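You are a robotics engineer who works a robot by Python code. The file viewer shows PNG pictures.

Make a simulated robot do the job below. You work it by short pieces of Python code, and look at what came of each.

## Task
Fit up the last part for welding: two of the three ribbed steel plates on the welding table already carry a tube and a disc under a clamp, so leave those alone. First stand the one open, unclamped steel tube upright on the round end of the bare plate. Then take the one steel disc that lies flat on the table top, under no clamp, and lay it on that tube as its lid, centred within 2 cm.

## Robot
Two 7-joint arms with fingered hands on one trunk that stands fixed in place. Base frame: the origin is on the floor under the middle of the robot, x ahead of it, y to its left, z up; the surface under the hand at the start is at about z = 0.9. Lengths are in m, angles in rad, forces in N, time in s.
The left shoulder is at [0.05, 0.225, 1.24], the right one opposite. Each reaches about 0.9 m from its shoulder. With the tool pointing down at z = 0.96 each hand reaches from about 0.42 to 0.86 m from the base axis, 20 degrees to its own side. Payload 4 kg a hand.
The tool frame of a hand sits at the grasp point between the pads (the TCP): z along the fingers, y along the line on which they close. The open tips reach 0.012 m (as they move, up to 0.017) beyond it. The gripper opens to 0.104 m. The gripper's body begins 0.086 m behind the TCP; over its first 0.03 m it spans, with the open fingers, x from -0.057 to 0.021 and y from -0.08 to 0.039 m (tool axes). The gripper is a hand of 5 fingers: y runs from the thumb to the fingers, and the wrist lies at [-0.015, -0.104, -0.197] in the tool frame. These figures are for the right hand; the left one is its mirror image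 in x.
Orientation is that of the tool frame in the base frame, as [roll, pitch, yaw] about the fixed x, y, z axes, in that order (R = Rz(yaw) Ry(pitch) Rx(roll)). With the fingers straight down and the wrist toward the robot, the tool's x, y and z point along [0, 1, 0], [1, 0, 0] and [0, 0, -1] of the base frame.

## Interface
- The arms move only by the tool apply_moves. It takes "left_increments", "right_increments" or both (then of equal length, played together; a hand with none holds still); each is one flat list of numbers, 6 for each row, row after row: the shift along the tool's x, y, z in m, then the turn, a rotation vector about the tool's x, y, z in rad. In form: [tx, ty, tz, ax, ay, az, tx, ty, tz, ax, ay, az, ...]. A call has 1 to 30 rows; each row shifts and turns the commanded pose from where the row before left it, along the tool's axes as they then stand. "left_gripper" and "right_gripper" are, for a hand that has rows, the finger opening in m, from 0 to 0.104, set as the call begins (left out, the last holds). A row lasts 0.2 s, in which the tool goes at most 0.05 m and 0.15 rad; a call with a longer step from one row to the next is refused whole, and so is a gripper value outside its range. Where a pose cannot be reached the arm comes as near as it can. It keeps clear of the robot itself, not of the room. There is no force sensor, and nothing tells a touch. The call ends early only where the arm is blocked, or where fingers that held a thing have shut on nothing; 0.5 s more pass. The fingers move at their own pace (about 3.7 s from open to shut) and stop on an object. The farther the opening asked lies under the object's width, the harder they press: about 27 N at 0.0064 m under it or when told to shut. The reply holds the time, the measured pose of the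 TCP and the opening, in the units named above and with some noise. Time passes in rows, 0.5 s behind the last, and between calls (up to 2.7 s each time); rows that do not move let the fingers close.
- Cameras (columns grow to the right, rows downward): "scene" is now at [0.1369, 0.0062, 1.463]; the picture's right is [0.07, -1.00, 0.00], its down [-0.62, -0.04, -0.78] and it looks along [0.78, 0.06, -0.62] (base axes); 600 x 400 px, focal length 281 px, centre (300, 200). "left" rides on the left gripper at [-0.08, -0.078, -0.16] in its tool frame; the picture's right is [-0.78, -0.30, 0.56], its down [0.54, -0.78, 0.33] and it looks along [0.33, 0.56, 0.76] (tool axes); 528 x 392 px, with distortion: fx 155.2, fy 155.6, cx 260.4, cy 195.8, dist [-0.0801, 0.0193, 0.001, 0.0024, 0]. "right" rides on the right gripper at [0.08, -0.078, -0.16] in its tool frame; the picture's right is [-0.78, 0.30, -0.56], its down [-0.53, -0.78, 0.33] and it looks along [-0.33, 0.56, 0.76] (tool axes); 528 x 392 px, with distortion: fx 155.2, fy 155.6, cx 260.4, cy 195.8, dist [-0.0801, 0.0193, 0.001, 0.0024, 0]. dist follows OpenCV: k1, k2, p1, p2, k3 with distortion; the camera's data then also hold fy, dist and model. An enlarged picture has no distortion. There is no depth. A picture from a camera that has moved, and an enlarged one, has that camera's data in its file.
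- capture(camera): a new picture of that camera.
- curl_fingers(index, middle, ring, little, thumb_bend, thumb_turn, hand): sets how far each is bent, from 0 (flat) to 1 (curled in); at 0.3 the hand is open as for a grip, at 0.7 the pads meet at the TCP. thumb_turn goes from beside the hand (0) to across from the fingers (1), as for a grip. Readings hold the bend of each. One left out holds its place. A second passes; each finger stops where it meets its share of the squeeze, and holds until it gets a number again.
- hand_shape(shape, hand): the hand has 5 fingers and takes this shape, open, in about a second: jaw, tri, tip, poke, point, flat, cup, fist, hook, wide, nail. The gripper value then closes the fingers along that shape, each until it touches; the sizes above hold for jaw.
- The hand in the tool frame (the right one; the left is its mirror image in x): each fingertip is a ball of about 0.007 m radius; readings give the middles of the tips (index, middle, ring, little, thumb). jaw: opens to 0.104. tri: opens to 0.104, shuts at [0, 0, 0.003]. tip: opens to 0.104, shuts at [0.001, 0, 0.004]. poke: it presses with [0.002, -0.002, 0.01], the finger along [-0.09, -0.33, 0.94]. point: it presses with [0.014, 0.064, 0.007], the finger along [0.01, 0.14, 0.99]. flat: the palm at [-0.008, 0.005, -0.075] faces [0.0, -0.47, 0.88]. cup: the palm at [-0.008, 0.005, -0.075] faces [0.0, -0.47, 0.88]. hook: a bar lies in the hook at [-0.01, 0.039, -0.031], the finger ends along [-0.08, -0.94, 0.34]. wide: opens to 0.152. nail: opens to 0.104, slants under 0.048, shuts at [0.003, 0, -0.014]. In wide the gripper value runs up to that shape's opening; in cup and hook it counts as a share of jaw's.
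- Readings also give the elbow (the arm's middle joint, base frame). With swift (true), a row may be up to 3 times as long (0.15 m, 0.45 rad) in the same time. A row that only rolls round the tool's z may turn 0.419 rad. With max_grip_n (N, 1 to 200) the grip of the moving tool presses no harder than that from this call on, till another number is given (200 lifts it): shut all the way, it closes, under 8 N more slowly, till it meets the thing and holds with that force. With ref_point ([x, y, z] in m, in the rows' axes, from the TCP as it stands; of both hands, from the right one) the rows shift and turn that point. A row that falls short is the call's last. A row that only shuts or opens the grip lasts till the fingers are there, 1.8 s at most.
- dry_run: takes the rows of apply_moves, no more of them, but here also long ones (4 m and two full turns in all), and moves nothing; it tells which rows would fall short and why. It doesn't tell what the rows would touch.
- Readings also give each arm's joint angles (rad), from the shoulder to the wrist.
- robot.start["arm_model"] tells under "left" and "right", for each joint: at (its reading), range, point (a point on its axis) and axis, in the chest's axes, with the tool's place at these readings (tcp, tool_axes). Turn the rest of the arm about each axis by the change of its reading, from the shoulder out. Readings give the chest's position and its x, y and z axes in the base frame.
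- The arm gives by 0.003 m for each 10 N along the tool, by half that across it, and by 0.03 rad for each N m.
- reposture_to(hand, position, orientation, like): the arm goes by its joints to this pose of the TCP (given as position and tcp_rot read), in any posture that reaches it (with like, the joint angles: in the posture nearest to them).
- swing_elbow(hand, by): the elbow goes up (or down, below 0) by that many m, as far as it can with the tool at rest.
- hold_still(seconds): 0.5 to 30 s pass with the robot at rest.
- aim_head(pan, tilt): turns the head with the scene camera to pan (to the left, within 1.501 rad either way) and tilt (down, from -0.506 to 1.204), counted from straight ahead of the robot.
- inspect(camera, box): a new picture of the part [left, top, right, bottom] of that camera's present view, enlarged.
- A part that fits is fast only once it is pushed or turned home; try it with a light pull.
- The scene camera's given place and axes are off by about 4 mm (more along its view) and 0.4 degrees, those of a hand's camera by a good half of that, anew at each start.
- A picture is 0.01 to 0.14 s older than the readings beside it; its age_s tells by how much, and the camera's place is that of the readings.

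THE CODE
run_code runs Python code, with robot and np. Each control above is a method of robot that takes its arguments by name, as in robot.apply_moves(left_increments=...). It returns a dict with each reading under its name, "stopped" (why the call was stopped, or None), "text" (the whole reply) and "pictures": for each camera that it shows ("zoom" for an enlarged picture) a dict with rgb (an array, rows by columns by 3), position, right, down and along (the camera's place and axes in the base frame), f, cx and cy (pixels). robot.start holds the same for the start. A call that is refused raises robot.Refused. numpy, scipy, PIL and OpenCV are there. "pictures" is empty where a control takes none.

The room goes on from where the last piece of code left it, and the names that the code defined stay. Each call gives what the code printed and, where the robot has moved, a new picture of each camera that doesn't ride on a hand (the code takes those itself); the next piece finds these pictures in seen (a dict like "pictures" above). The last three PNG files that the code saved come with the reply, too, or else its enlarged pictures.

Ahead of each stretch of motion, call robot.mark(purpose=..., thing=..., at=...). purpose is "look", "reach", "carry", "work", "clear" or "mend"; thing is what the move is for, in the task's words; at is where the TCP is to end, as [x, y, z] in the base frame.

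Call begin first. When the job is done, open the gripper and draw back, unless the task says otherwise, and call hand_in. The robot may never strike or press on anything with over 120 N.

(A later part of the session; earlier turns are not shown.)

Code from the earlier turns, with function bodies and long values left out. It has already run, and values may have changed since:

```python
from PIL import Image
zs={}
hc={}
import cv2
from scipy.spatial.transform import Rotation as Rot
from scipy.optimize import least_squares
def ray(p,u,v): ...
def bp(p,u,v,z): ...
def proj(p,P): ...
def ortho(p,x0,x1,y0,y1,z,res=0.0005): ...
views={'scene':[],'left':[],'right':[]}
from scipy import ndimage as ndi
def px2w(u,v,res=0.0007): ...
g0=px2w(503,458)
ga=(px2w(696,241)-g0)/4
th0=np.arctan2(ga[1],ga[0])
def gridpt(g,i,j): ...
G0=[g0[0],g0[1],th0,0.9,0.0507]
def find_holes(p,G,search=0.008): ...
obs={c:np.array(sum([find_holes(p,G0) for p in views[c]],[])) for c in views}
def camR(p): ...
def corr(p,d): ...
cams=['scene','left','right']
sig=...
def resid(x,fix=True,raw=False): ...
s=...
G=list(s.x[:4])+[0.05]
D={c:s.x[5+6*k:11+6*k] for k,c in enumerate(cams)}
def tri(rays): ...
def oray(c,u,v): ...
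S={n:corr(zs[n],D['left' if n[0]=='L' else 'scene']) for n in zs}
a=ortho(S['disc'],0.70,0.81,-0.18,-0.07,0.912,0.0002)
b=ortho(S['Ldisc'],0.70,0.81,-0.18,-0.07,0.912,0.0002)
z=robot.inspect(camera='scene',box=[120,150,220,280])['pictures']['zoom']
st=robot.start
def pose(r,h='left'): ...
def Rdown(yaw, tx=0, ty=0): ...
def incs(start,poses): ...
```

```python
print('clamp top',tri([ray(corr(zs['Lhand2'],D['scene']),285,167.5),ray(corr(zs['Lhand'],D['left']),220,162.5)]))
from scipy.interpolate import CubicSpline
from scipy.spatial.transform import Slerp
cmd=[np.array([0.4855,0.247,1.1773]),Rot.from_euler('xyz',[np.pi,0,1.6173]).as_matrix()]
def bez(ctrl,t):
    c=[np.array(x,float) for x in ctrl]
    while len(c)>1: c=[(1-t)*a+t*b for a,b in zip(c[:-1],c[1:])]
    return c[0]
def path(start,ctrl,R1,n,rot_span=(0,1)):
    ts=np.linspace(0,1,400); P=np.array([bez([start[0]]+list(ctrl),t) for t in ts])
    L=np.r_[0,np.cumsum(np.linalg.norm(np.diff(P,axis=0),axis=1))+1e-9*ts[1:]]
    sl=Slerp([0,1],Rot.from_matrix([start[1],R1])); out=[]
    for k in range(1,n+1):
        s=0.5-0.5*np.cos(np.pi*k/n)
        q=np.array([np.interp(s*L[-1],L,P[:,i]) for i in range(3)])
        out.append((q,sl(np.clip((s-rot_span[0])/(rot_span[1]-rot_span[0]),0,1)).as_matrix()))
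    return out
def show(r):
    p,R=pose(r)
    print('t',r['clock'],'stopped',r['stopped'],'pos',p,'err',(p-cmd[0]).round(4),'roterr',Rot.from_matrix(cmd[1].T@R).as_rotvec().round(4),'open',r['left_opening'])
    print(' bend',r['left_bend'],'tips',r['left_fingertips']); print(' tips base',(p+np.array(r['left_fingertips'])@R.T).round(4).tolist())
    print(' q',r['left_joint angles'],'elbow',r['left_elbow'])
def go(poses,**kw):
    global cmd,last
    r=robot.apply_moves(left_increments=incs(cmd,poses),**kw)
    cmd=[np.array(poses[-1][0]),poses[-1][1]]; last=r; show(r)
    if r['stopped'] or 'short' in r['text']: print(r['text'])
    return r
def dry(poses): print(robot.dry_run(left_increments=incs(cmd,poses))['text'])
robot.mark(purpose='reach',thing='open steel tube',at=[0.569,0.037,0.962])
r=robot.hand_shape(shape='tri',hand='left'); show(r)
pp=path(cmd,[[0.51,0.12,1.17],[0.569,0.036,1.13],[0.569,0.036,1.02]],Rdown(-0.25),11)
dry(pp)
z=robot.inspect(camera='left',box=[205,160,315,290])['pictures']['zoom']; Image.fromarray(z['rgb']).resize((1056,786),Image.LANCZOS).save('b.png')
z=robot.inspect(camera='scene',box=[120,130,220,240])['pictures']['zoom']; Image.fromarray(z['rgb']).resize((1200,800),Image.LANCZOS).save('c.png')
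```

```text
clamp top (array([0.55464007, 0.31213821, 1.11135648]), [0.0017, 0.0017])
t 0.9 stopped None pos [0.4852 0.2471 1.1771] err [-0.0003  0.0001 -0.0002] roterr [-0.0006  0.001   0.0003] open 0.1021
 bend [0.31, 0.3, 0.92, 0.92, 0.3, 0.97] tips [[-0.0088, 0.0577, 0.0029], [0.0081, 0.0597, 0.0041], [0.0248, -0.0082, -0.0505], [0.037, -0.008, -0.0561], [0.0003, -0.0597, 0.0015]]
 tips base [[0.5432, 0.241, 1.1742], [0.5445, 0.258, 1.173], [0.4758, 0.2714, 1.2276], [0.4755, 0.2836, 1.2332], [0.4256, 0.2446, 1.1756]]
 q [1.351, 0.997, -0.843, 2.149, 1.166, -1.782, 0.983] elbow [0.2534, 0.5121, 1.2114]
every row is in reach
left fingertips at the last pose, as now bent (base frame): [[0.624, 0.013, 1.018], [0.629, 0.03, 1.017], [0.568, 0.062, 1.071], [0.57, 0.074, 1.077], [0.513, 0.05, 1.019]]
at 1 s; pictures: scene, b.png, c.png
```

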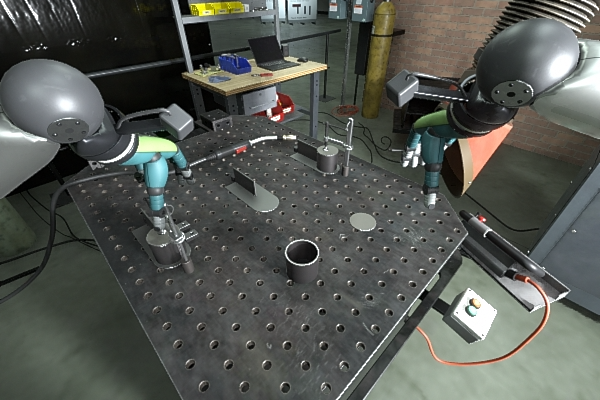

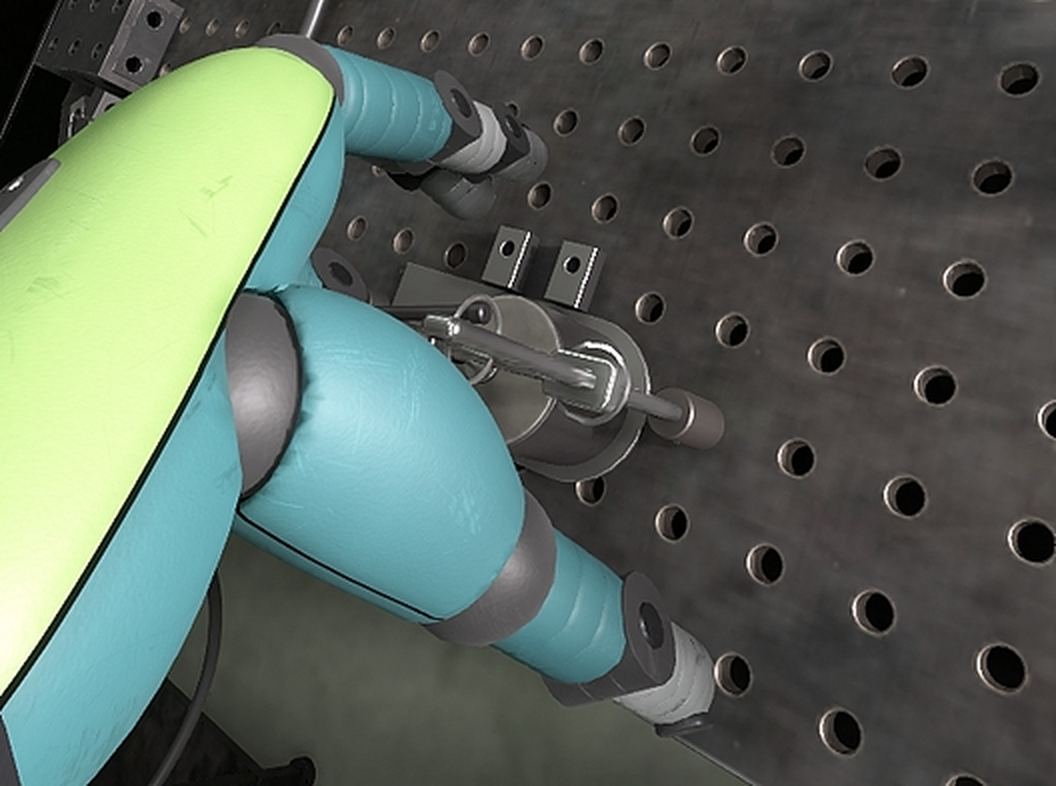

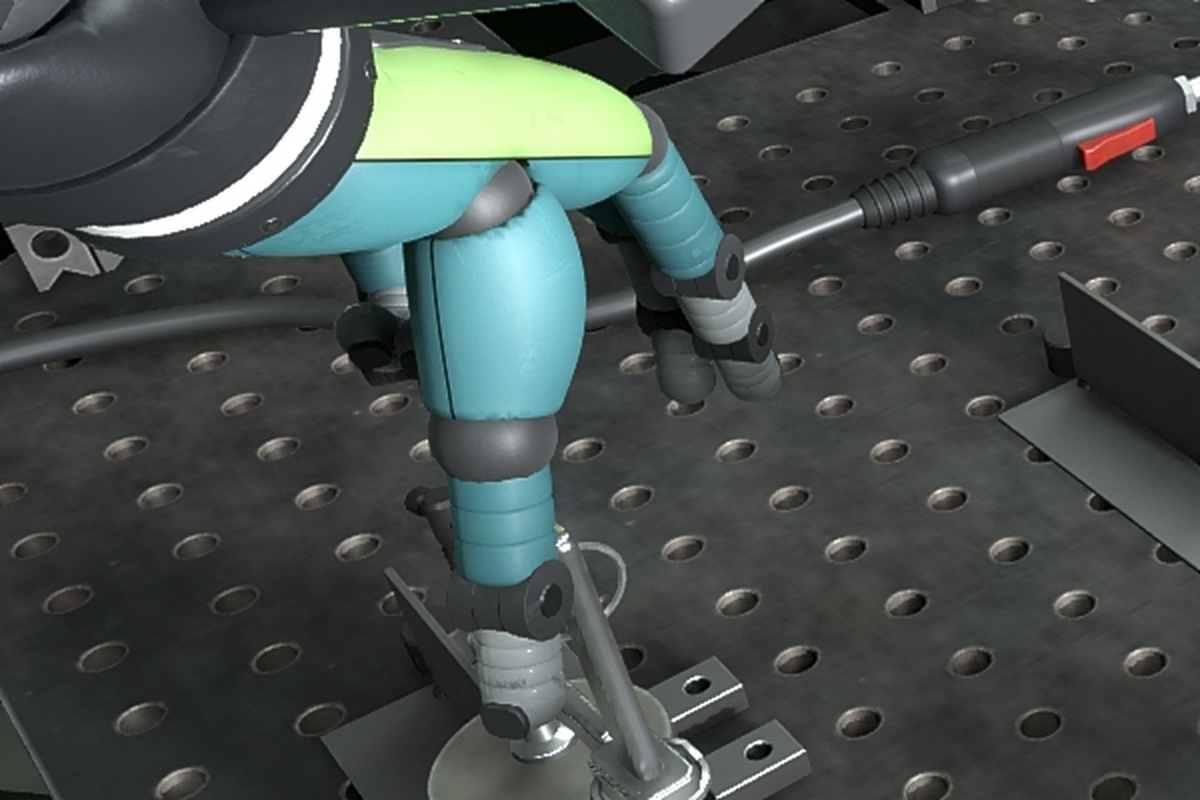

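```python
r=go(pp,left_gripper=0.104)
z=robot.capture(camera='left')['pictures']['left']; hc['L1']=z
Image.fromarray(z['rgb']).resize((1056,784),Image.LANCZOS).save('left.png')
```

```text
t 3.5 stopped None pos [0.5696 0.0348 1.0206] err [ 0.0006 -0.0012  0.0006] roterr [-0.0016 -0.001  -0.0032] open 0.1021
 bend [0.31, 0.3, 0.95, 0.96, 0.3, 0.97] tips [[-0.0088, 0.0577, 0.0029], [0.0081, 0.0597, 0.0041], [0.0243, -0.0071, -0.056], [0.036, -0.009, -0.0617], [0.0002, -0.0599, 0.0019]]
 tips base [[0.6234, 0.0122, 1.0178], [0.6295, 0.0281, 1.0166], [0.5686, 0.0602, 1.0766], [0.5696, 0.072, 1.0822], [0.5116, 0.0496, 1.0186]]
 q [1.215, 0.483, -1.192, 1.82, 0.773, -1.466, 0.949] elbow [0.3518, 0.3729, 1.1352]
at 4 s; pictures: scene, left.png
```

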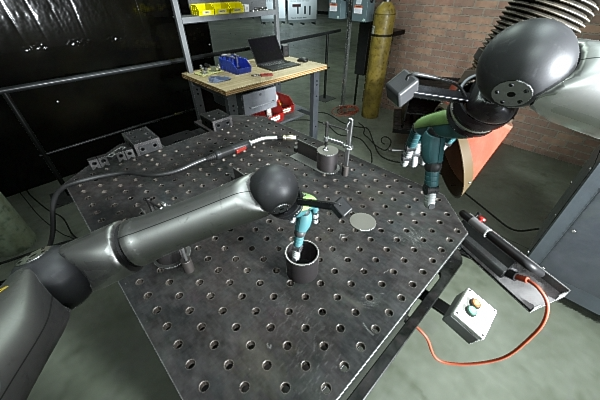

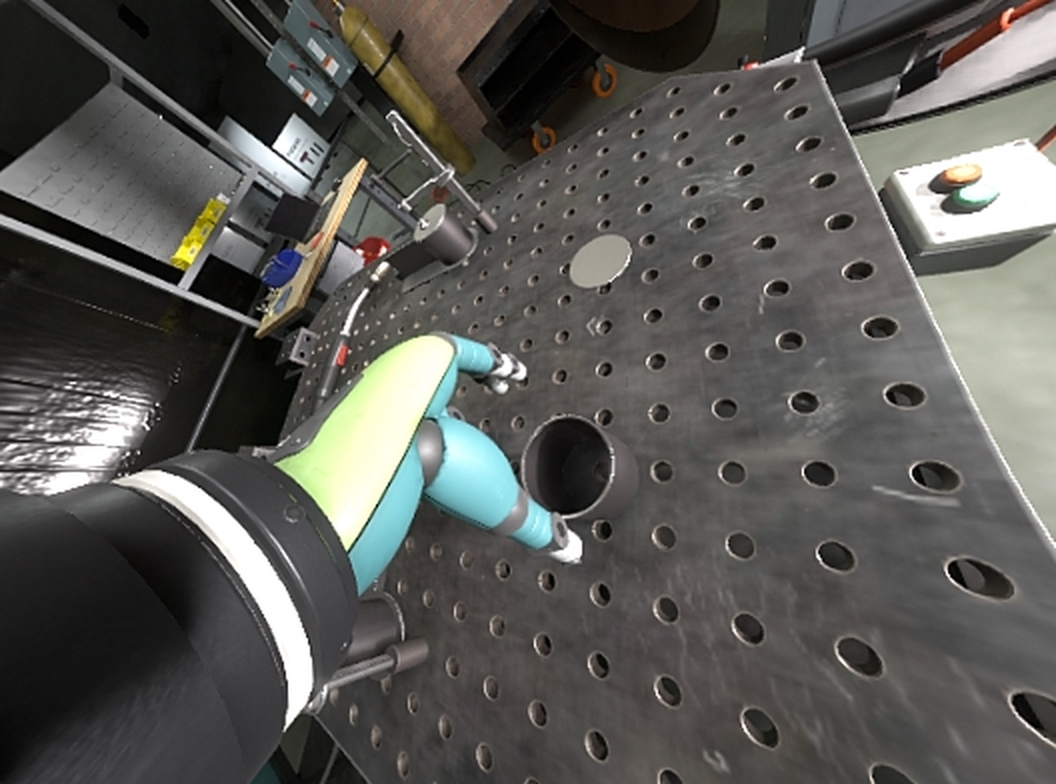

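```python
sets=[(c,views[c][0],obs[c]) for c in cams]
def addset(boxes):
    vs=[robot.inspect(camera='left',box=b)['pictures']['zoom'] for b in boxes]
    o=np.array(sum([find_holes(corr(p,D['left']),G,0.005) for p in vs],[])); print(len(o),'holes')
    sets.append(('left',vs[0],o)); return vs
v1=addset([[270,100,360,170],[320,60,410,130],[290,160,380,230],[360,130,450,200],[310,220,410,295],[380,180,500,270],[270,280,390,370]])
def resid2(x,fix,raw=False):
    g=list(x[:4])+[0.05 if fix else x[4]]; r=[]
    for k,(c,p,o) in enumerate(sets):
        ci=cams.index(c); e=x[23+6*k:29+6*k]
        q=corr(corr(p,x[5+6*ci:11+6*ci]),e)
        P=(gridpt(g,o[:,0],o[:,1])-q['position'])@camR(q)
        r.append(((P[:,:2]/P[:,2:]-o[:,2:4])/0.001).ravel())
        if not raw: r.append(e/np.array([.0003]*3+[.0008]*3))
    if raw: return r
    for ci,c in enumerate(cams): r.append(x[5+6*ci:11+6*ci]/sig[c])
    return np.concatenate(r)
def solve(fix):
    s=least_squares(resid2,np.r_[G[:4],0.05,np.zeros(18+6*len(sets))],args=(fix,),loss='soft_l1',f_scale=2,x_scale=0.001)
    sd=np.sqrt(np.diag(np.linalg.pinv(s.jac.T@s.jac)))
    print(fix,s.x[:5].round(5),'sd',sd[:5].round(5),'cost',round(s.cost,1)); print(s.x[5:23].reshape(3,6).round(4)); print([round(float(np.std(r)),2) for r in resid2(s.x,fix,True)])
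    return s
sa=solve(False); sb=solve(True)
z=robot.inspect(camera='left',box=[250,195,330,270])['pictures']['zoom']; zs['Ltube2']=z; Image.fromarray(z['rgb']).save('a.png')
z=robot.inspect(camera='left',box=[278,112,323,149])['pictures']['zoom']; zs['Ldisc2']=z; Image.fromarray(z['rgb']).resize((1056,786),Image.LANCZOS).save('b.png'); print(z['f'])
```

```text
35 holes
False [ 6.8233e-01  8.1000e-04 -7.3028e-01  8.9828e-01  5.0890e-02] sd [0.00192 0.00146 0.00184 0.00221 0.00013] cost 106.0
[[-0.0044 -0.0011 -0.0005  0.001  -0.0016  0.0059]
 [-0.0012  0.0003  0.0025  0.0022 -0.0022 -0.0002]
 [ 0.0003 -0.001   0.0021 -0.0006 -0.0011  0.0021]]
[0.25, 0.78, 0.8, 0.75]
True [ 6.7442e-01 -2.6000e-04 -7.2928e-01  9.0712e-01  6.3600e-02] sd [0.00149 0.00145 0.00192 0.00173 0.     ] cost 124.3
[[-0.0025 -0.0012  0.0012  0.001  -0.0023  0.0052]
 [ 0.0006  0.0007 -0.0025  0.0015 -0.0026 -0.0007]
 [-0.0005  0.0015 -0.0006 -0.0002 -0.0015  0.0013]]
[0.25, 0.8, 0.8, 0.76]
1542.5
at 4 s; pictures: a.png, b.png
```

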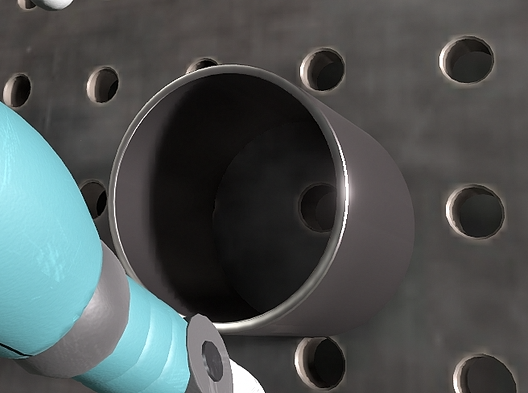

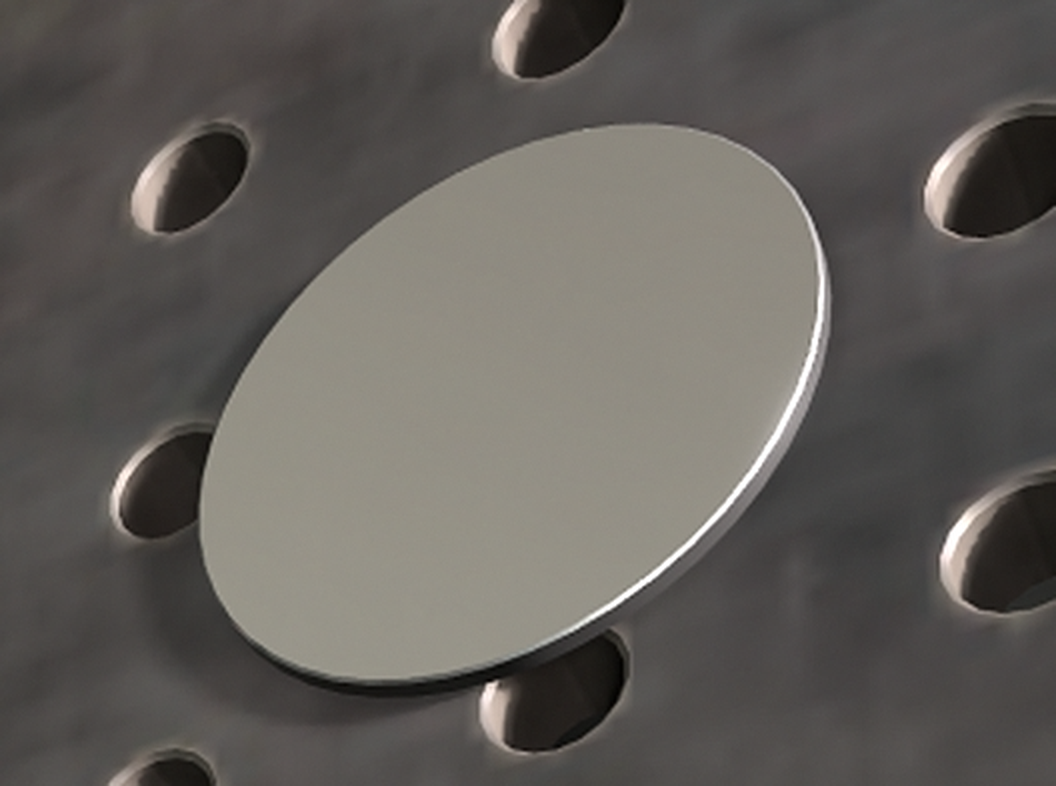

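```python
def resid2(x,fix,raw=False):
    g=list(x[:4])+[0.0508 if fix else x[4]]; r=[]
    for k,(c,p,o) in enumerate(sets):
        ci=cams.index(c); e=x[23+6*k:29+6*k]
        q=corr(corr(p,x[5+6*ci:11+6*ci]),e)
        P=(gridpt(g,o[:,0],o[:,1])-q['position'])@camR(q)
        r.append(((P[:,:2]/P[:,2:]-o[:,2:4])/0.001).ravel())
        if not raw: r.append(e/np.array([.0003]*3+[.0008]*3))
    if raw: return r
    for ci,c in enumerate(cams): r.append(x[5+6*ci:11+6*ci]/sig[c])
    return np.concatenate(r)
s=solve(True); G=list(s.x[:4])+[0.0508]; D={c:s.x[5+6*k:11+6*k] for k,c in enumerate(cams)}
print('tube rim',tri([oray('scene',449,529.5),oray('left',482.5,571.5),oray('right',418.5,583.5)]))
print('disc top',tri([oray('scene',693,343),oray('left',691,343.5),oray('right',684.5,344)]))
print('rib foot',tri([oray('scene',209,203),oray('left',205,198),oray('right',199,200)]))
print('rib top',tri([oray('scene',181,84),oray('left',196,99),oray('right',141,117)]))
print('clamp top',tri([ray(corr(zs['Lhand2'],D['scene']),285,167.5),ray(corr(zs['Lhand'],D['left']),220,162.5)]))
S={n:corr(zs[n],D['left' if n[0]=='L' else 'scene']) for n in zs}
a=ortho(S['plate'],0.76,0.96,0.10,0.33,0.9035,0.0004); b=ortho(S['Lplate'],0.76,0.96,0.10,0.33,0.9035,0.0004)
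Image.fromarray(np.hstack([a,b])).save('a.png')
Image.fromarray(np.hstack([ortho(S[n],0.515,0.635,-0.025,0.095,0.967,0.00025) for n in ['tube','Ltube','Ltube2']])).save('b.png')
Image.fromarray(np.hstack([ortho(S[n],0.70,0.82,-0.19,-0.07,0.9035,0.00025) for n in ['disc','Ldisc','Ldisc2']])).save('c.png')
```

```text
True [ 6.8138e-01  7.0000e-04 -7.3020e-01  8.9922e-01 -2.5010e-02] sd [0.00128 0.00144 0.00183 0.00169 0.     ] cost 106.2
[[-0.0042 -0.001  -0.0005  0.001  -0.0016  0.0058]
 [-0.001   0.0004  0.0018  0.0021 -0.0022 -0.0002]
 [ 0.0002 -0.0006  0.0017 -0.0006 -0.0012  0.002 ]]
[0.25, 0.79, 0.8, 0.75]
tube rim (array([0.57268597, 0.03790887, 0.96704053]), [0.0004, 0.0005, 0.0002])
disc top (array([ 0.75777145, -0.12866421,  0.9032846 ]), [0.0005, 0.0009, 0.0004])
rib foot (array([0.85881051, 0.20863861, 0.90334523]), [0.0009, 0.0013, 0.0006])
rib top (array([0.85790753, 0.20694563, 0.96202333]), [0.0011, 0.0015, 0.0009])
clamp top (array([0.56153031, 0.31995536, 1.1035065 ]), [0.0016, 0.0016])
at 4 s; pictures: a.png, b.png, c.png
```

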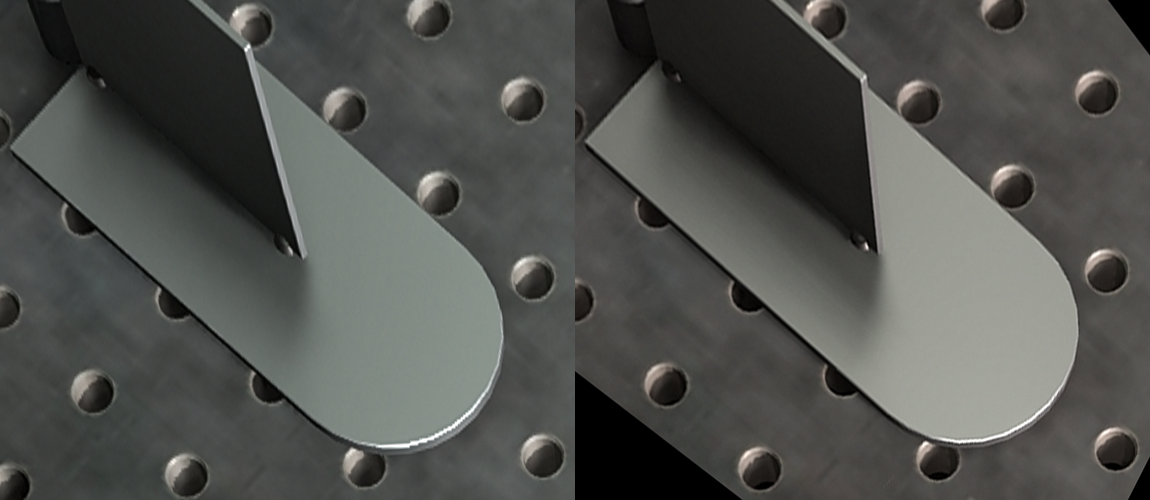

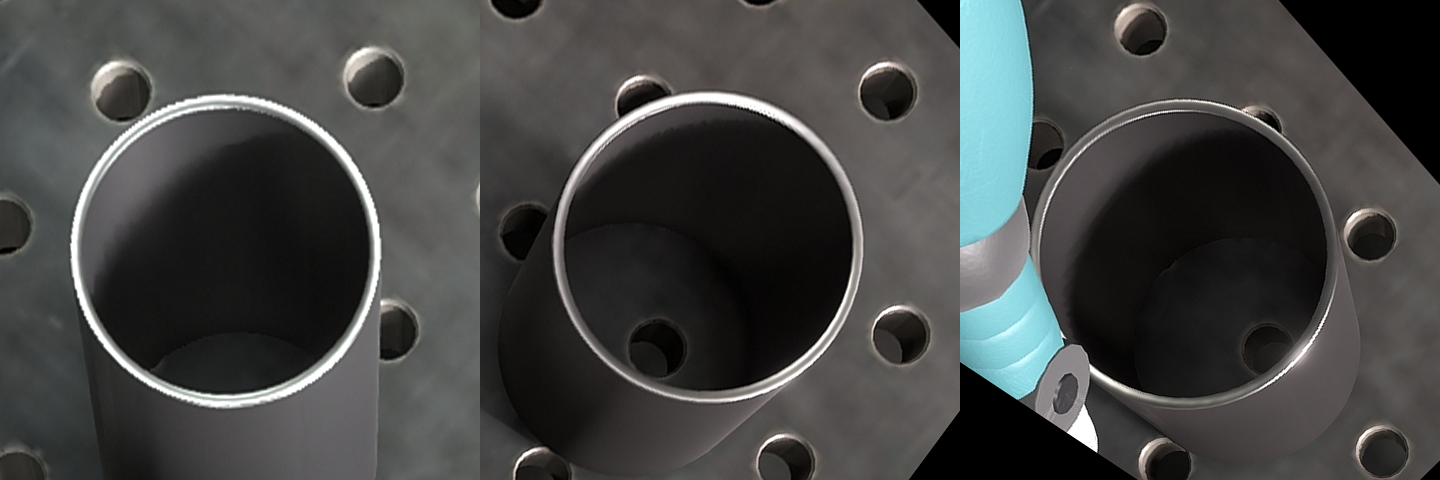

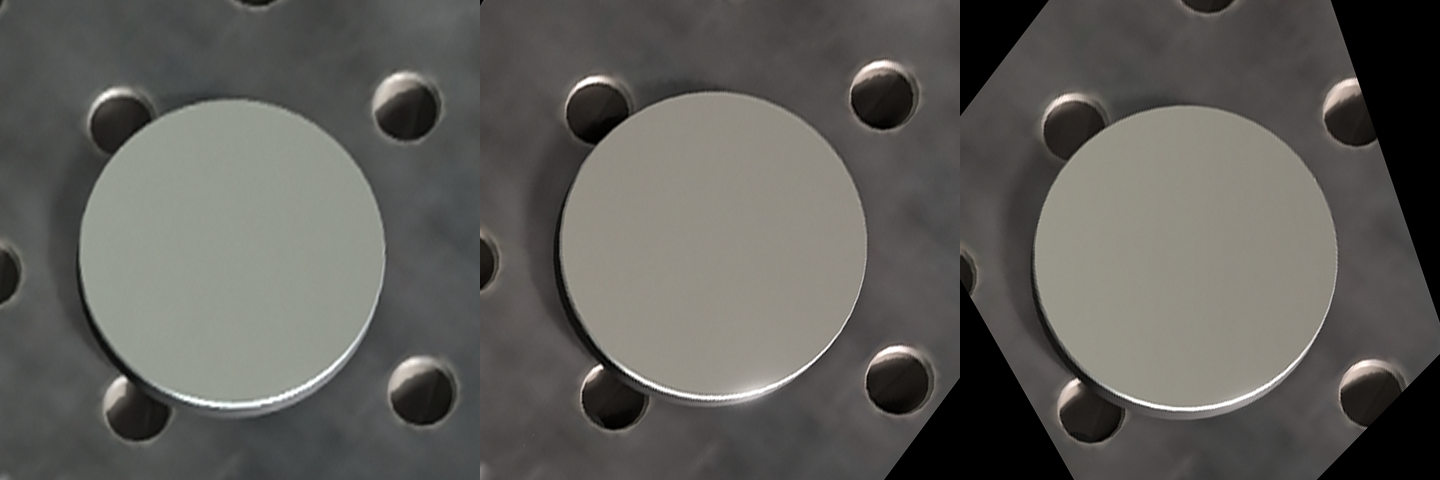

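```python
Rg=Rdown(-0.25,-0.06)
robot.mark(purpose='reach',thing='open steel tube',at=[0.5715,0.0385,0.959])
r=go(path(cmd,[[0.5715,0.0385,1.0],[0.5715,0.0385,0.959]],Rg,5))
r=go([tuple(cmd)],left_gripper=0.0,max_grip_n=22)
print(r['text'])
z=robot.inspect(camera='left',box=[215,160,335,295])['pictures']['zoom']; zs['Lg']=z; Image.fromarray(z['rgb']).resize((1056,786),Image.LANCZOS).save('b.png')
z=robot.inspect(camera='scene',box=[265,210,345,295])['pictures']['zoom']; zs['g']=z; Image.fromarray(z['rgb']).resize((1200,800),Image.LANCZOS).save('c.png')
```

```text
t 4.9 stopped None pos [0.5727 0.0381 0.9585] err [ 0.0012 -0.0004 -0.0005] roterr [ 0.0054  0.0012 -0.0031] open 0.1021
 bend [0.31, 0.3, 0.95, 0.96, 0.3, 0.97] tips [[-0.0088, 0.0577, 0.0029], [0.0081, 0.0597, 0.0041], [0.0243, -0.0071, -0.056], [0.036, -0.009, -0.0617], [0.0002, -0.0599, 0.0019]]
 tips base [[0.6266, 0.0155, 0.9587], [0.6327, 0.0313, 0.9577], [0.5688, 0.0641, 1.0141], [0.5695, 0.076, 1.0197], [0.5149, 0.0529, 0.9533]]
 q [1.091, 0.511, -1.243, 1.826, 0.607, -1.335, 0.983] elbow [0.329, 0.3784, 1.1023]
t 7.0 stopped None pos [0.5728 0.0382 0.9589] err [ 0.0013 -0.0003 -0.0001] roterr [ 0.0054  0.0002 -0.0042] open 0.0713
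 bend [0.44, 0.44, 0.98, 1.0, 0.42, 0.99] tips [[-0.009, 0.0406, 0.004], [0.0089, 0.0411, 0.0036], [0.0249, -0.0067, -0.0601], [0.0366, -0.0077, -0.0668], [0.0, -0.0452, 0.0027]]
 tips base [[0.6101, 0.0196, 0.9571], [0.615, 0.0368, 0.9575], [0.5692, 0.0648, 1.0185], [0.5707, 0.0765, 1.0252], [0.5292, 0.0491, 0.9537]]
 q [1.091, 0.511, -1.243, 1.824, 0.611, -1.337, 0.983] elbow [0.329, 0.3784, 1.1023]
clock: 7.0
left_position: [0.5728, 0.0382, 0.9589]
left_tcp_rot: [3.087, 0.0, 1.325]
left_opening: 0.0713
left_shape: tri
left_bend: [0.44, 0.44, 0.98, 1.0, 0.42, 0.99]
left_fingertips: [[-0.009, 0.0406, 0.004], [0.0089, 0.0411, 0.0036], [0.0249, -0.0067, -0.0601], [0.0366, -0.0077, -0.0668], [0.0, -0.0452, 0.0027]]
left_joint angles: [1.091, 0.511, -1.243, 1.824, 0.611, -1.337, 0.983]
left_elbow: [0.329, 0.3784, 1.1023]
right_position: [0.5317, -0.1545, 1.2032]
right_tcp_rot: [-3.141, 0.0, 1.619]
right_opening: 0.1038
right_shape: jaw
right_bend: [0.3, 0.3, 0.3, 0.3, 0.3, 0.97]
right_fingertips: [[0.0067, 0.0578, 0.003], [-0.0101, 0.0589, 0.0035], [-0.0272, 0.0594, -0.0006], [-0.0436, 0.0563, -0.0193], [-0.0003, -0.0589, 0.0018]]
right_joint angles: [1.843, 0.805, -1.41, 1.95, 1.304, -1.536, 1.089]
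right_elbow: [0.2983, -0.4652, 1.3119]
left joints allow a turn about the tool's z of: [3.491, -2.269]
chest position: [-0.0005, 0.0002, 1.2402]
chest axes: [[1.0, 0.0, 0.0], [0.0, 1.0, 0.0], [0.0, 0.0, 1.0]]
head pan, tilt: [0.072, 0.668]
at 7 s; pictures: scene, b.png, c.png
```

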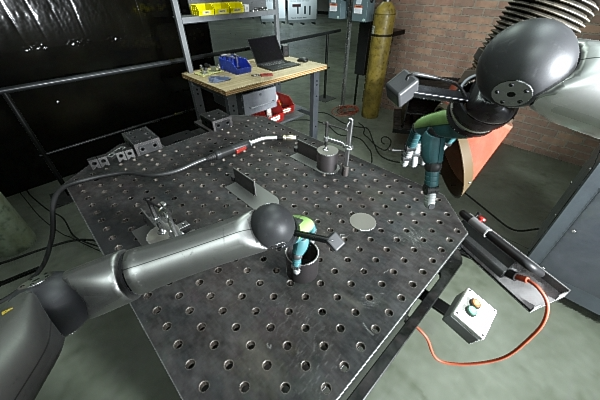

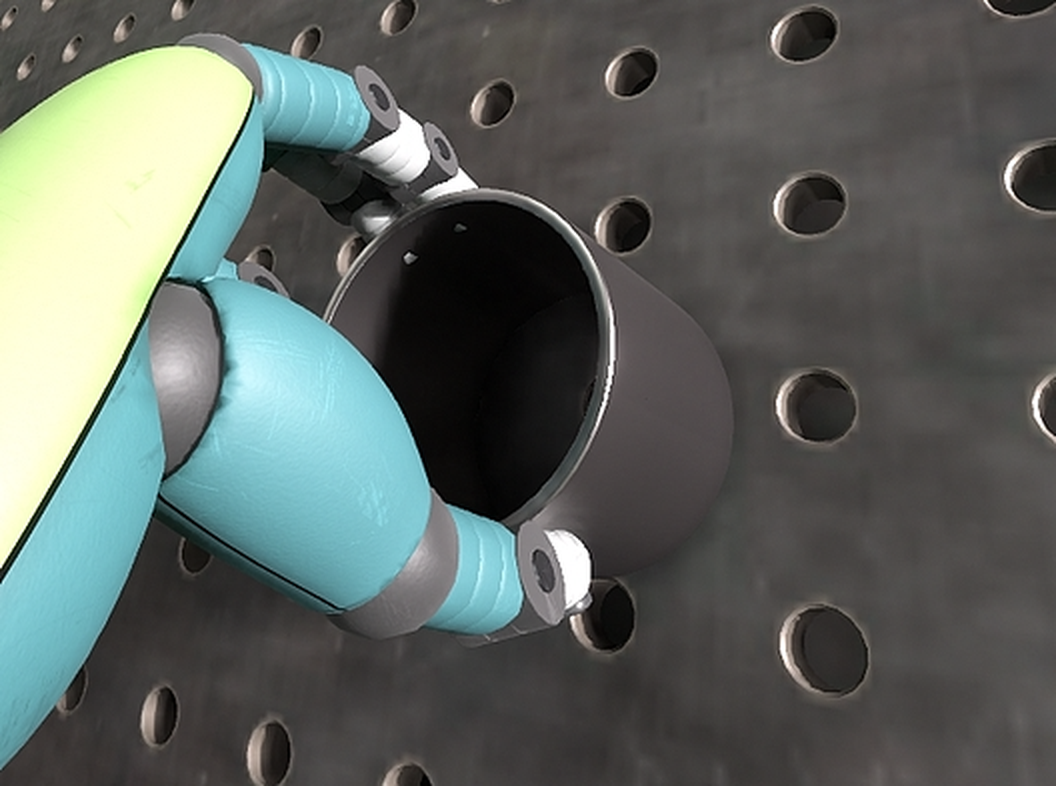

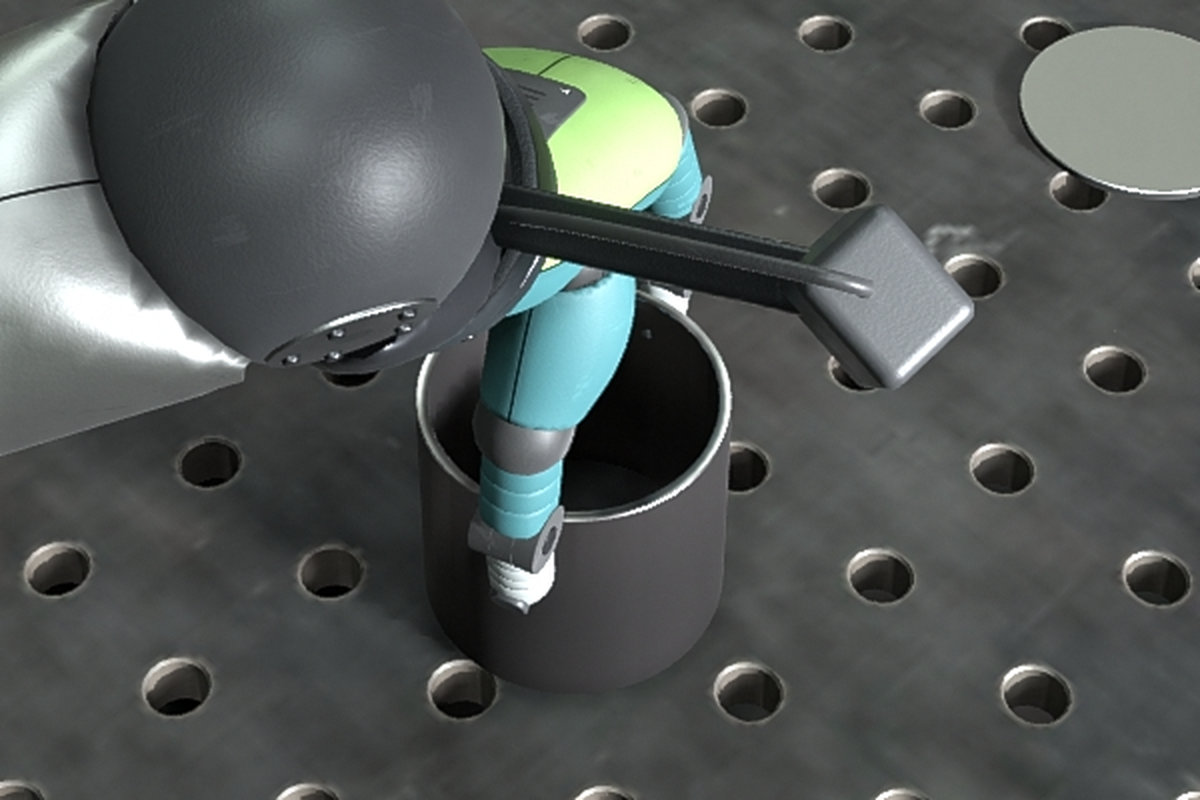

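```python
Rp=Rdown(0.0,-0.06)
robot.mark(purpose='carry',thing='open steel tube',at=[0.828,0.174,0.962])
pp=path(cmd,[[0.5715,0.0385,1.03],[0.77,0.09,1.04],[0.822,0.168,1.02],[0.824,0.171,0.98]],Rp,14)
d=robot.dry_run(left_increments=incs(cmd,pp+[([0.829,0.174,0.961],Rp)])); print(d['text'])
if 'every row is in reach' in d['text']:
    r=go(pp)
    z=robot.inspect(camera='left',box=[215,160,335,295])['pictures']['zoom']; zs['Lp']=z; Image.fromarray(z['rgb']).resize((1056,786),Image.LANCZOS).save('b.png')
    z=robot.inspect(camera='scene',box=[220,150,300,225])['pictures']['zoom']; zs['p']=z; Image.fromarray(z['rgb']).resize((1200,800),Image.LANCZOS).save('c.png')
```

```text
every row is in reach
left fingertips at the last pose, as now bent (base frame): [[0.87, 0.165, 0.96], [0.871, 0.183, 0.96], [0.819, 0.199, 1.021], [0.818, 0.21, 1.028], [0.785, 0.174, 0.956]]
t 10.1 stopped None pos [0.8238 0.1707 0.9806] err [-0.0002 -0.0003  0.0006] roterr [ 0.0044 -0.005  -0.0005] open 0.0695
 bend [0.44, 0.44, 1.0, 1.0, 0.44, 0.99] tips [[-0.009, 0.0406, 0.004], [0.0089, 0.0411, 0.0036], [0.0263, -0.0052, -0.0657], [0.037, -0.0055, -0.07], [0.0, -0.0452, 0.0027]]
 tips base [[0.8646, 0.1617, 0.9789], [0.865, 0.1796, 0.9792], [0.815, 0.1973, 1.0458], [0.8144, 0.208, 1.05], [0.7788, 0.1707, 0.9754]]
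 q [1.344, 0.195, -1.11, 0.576, 0.852, -0.937, 0.403] elbow [0.3901, 0.2752, 1.1687]
at 10 s; pictures: scene, b.png, c.png
```

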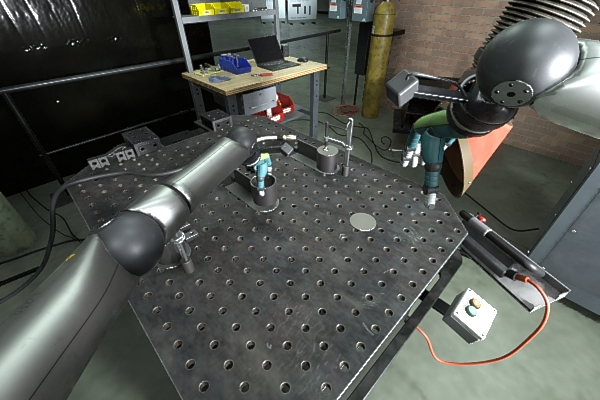

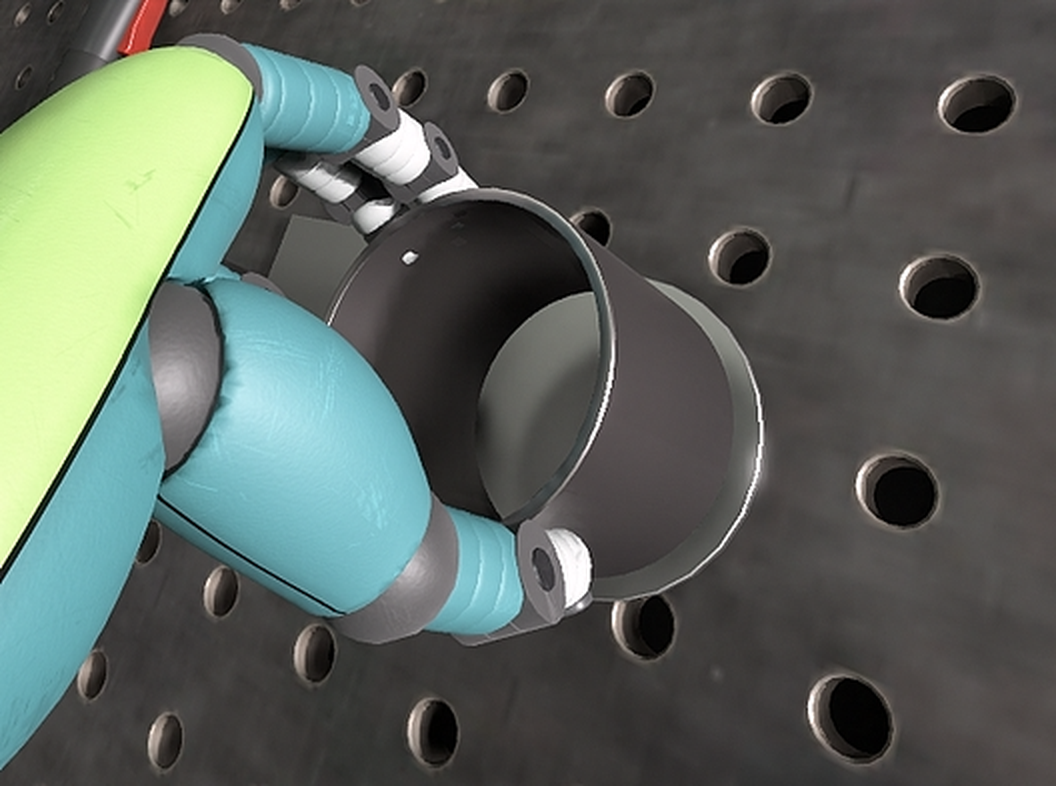

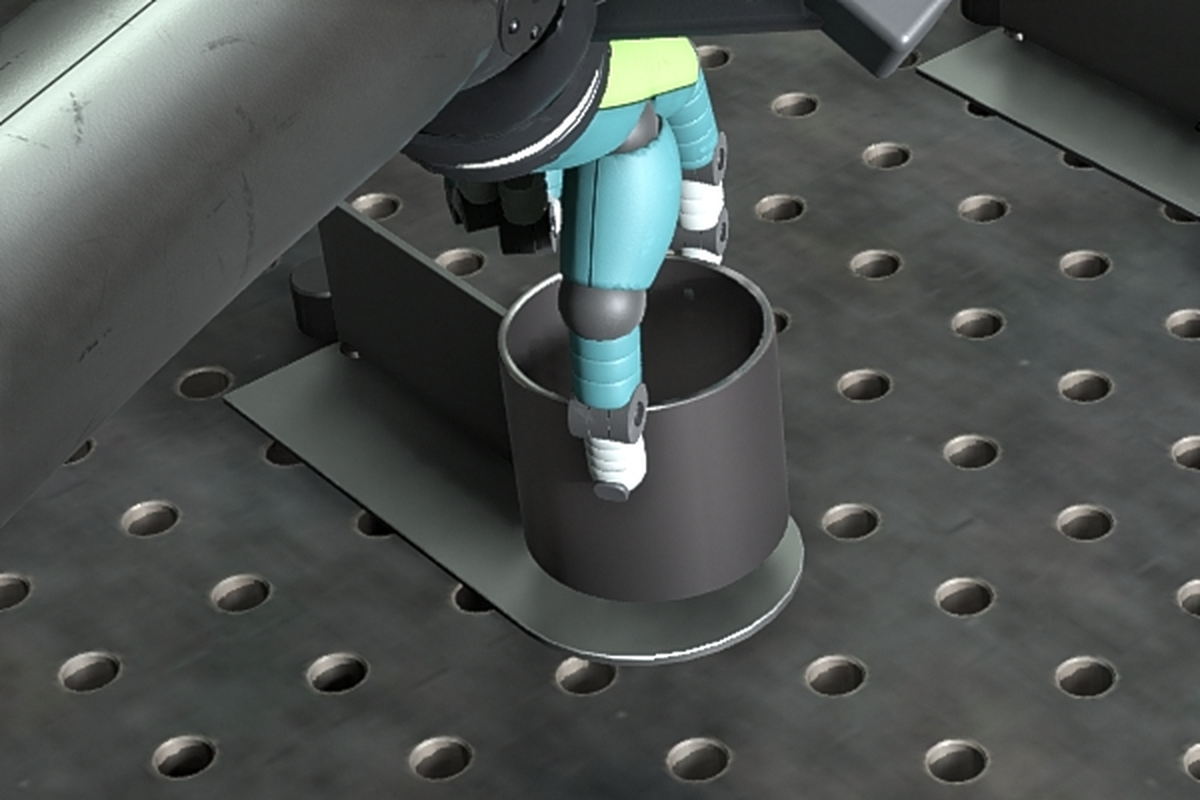

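```python
v2=addset([[270,100,360,170],[290,150,390,230],[360,110,470,200],[310,220,420,305],[380,180,500,270],[270,280,390,370]])
sa=solve(False); s=solve(True); G=list(s.x[:4])+[0.0508]; D={c:s.x[5+6*k:11+6*k] for k,c in enumerate(cams)}
def C(n): return corr(zs[n],D['left' if n[0]=='L' else 'scene'])
def circ(n,pts,z,sc=2,r=None):
    P=np.array([bp(C(n),u/sc,v/sc,z)[:2] for u,v in pts])
    f=least_squares(lambda x:np.linalg.norm(P-x[:2],axis=1)-(r or x[2]),np.r_[P.mean(0),0.04])
    return f.x.round(4),np.abs(f.fun).max().round(4)
print('plate L',circ('Lp',[(680,291),(720,326),(752,382),(763,440),(750,505),(722,549),(684,581),(640,597)],0.9035))
print('plate S',circ('p',[(547,639),(585,654),(640,659),(700,653),(750,633),(790,596),(804,555),(796,522)],0.9035))
zb=0.8997+0.0217
print('tube bottom L',circ('Lp',[(700,328),(725,372),(734,425),(722,485),(690,535),(640,568),(478,425),(493,362),(535,312),(585,293),(492,495)],zb))
print('tube bottom S',circ('p',[(530,555),(560,584),(600,598),(650,601),(700,595),(750,573),(780,542)],zb))
print('tube top L',circ('Lp',[(480,187),(540,201),(590,250),(616,340),(605,420),(560,492),(400,213),(360,255),(330,310)],zb+0.0675))
print('tube top S',circ('p',[(498,340),(515,377),(560,402),(660,409),(720,394),(765,358),(777,320),(755,283),(700,259),(550,275),(512,305)],zb+0.0675))
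```

```text
19 holes
False [ 6.8341e-01  7.8000e-04 -7.3042e-01  8.9718e-01  5.0960e-02] sd [1.39e-03 1.25e-03 1.20e-03 1.97e-03 6.00e-05] cost 117.1
[[-0.0044 -0.001  -0.0002  0.001  -0.0015  0.006 ]
 [-0.0014 -0.0001  0.0034  0.003  -0.0019 -0.0002]
 [ 0.0004 -0.0013  0.0029 -0.0007 -0.0011  0.0022]]
[0.25, 0.78, 0.8, 0.75, 0.77]
code10:21: RuntimeWarning: invalid value encountered in sqrt
  sd=np.sqrt(np.diag(np.linalg.pinv(s.jac.T@s.jac)))
True [ 0.68184  0.001   -0.73057  0.89946 -0.06542] sd [0.00123 0.00127 0.00125 0.00166     nan] cost 120.1
[[-0.0047 -0.0015 -0.0003  0.001  -0.0013  0.006 ]
 [-0.0017  0.0003  0.0017  0.0029 -0.002  -0.    ]
 [ 0.0002 -0.0012  0.0016 -0.0008 -0.0011  0.0023]]
[0.25, 0.79, 0.8, 0.75, 0.79]
plate L (array([0.8278, 0.1746, 0.0447]), np.float64(0.0006))
plate S (array([0.8263, 0.1735, 0.045 ]), np.float64(0.0005))
tube bottom L (array([0.8237, 0.1694, 0.0369]), np.float64(0.0009))
tube bottom S (array([0.825 , 0.1712, 0.0392]), np.float64(0.0005))
tube top L (array([0.8241, 0.1706, 0.0385]), np.float64(0.0012))
tube top S (array([0.8242, 0.1706, 0.0392]), np.float64(0.001))
at 10 s; pictures: 073_zoom.png, 074_zoom.png, 075_zoom.png
```

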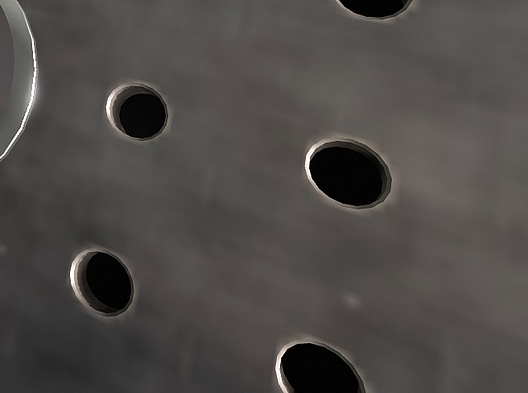

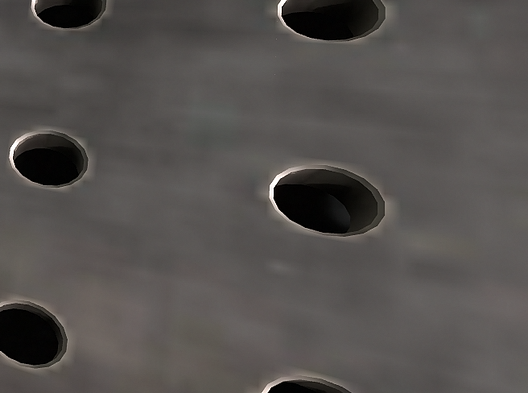

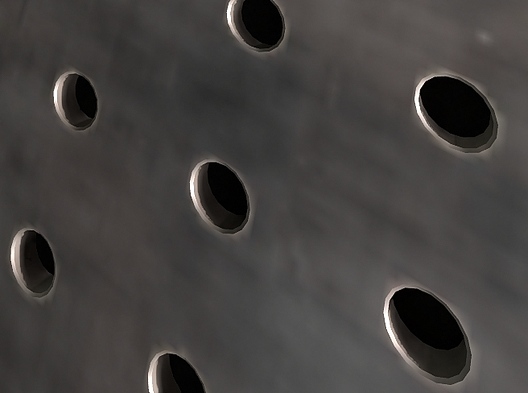

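```python
robot.mark(purpose='carry',thing='open steel tube',at=[0.827,0.1745,0.9617])
r=go(path(cmd,[[0.827,0.1745,0.974],[0.827,0.1745,0.9617]],Rp,5))
z=robot.inspect(camera='left',box=[215,160,335,295])['pictures']['zoom']; zs['Lp2']=z; Image.fromarray(z['rgb']).resize((1056,786),Image.LANCZOS).save('a.png')
robot.mark(purpose='clear',thing='open steel tube',at=[0.827,0.1745,0.9617])
r=go([tuple(cmd)],left_gripper=0.104)
z=robot.inspect(camera='left',box=[215,160,335,295])['pictures']['zoom']; zs['Lp3']=z; Image.fromarray(z['rgb']).resize((1056,786),Image.LANCZOS).save('b.png')
z=robot.inspect(camera='scene',box=[220,150,300,225])['pictures']['zoom']; zs['p3']=z; Image.fromarray(z['rgb']).resize((1200,800),Image.LANCZOS).save('c.png')
```

```text
t 11.4 stopped None pos [0.8283 0.1745 0.9615] err [ 0.0013  0.     -0.0002] roterr [ 0.0024 -0.005  -0.0005] open 0.0708
 bend [0.44, 0.44, 1.0, 1.0, 0.43, 0.98] tips [[-0.0079, 0.0398, 0.0034], [0.0089, 0.0411, 0.0036], [0.0256, -0.0049, -0.0649], [0.037, -0.0055, -0.07], [-0.0012, -0.045, 0.0026]]
 tips base [[0.8682, 0.1666, 0.9604], [0.8695, 0.1834, 0.9602], [0.8197, 0.2004, 1.0259], [0.8188, 0.2118, 1.0309], [0.7835, 0.1733, 0.9563]]
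 q [1.328, 0.169, -1.103, 0.508, 0.855, -0.89, 0.37] elbow [0.3877, 0.2636, 1.1644]
t 13.3 stopped None pos [0.8283 0.1747 0.9615] err [ 0.0013  0.0002 -0.0002] roterr [ 0.0024 -0.005  -0.0005] open 0.1031
 bend [0.3, 0.3, 0.95, 0.97, 0.3, 0.97] tips [[-0.0082, 0.0577, 0.0029], [0.0091, 0.0596, 0.0037], [0.0252, -0.0076, -0.0552], [0.036, -0.0082, -0.0619], [-0.0006, -0.059, 0.002]]
 tips base [[0.8861, 0.1665, 0.962], [0.888, 0.1838, 0.9612], [0.8175, 0.2002, 1.016], [0.8165, 0.211, 1.0226], [0.7695, 0.1741, 0.9561]]
 q [1.33, 0.168, -1.103, 0.506, 0.855, -0.888, 0.368] elbow [0.3877, 0.2636, 1.1644]
at 13 s; pictures: scene, a.png, b.png, c.png
```

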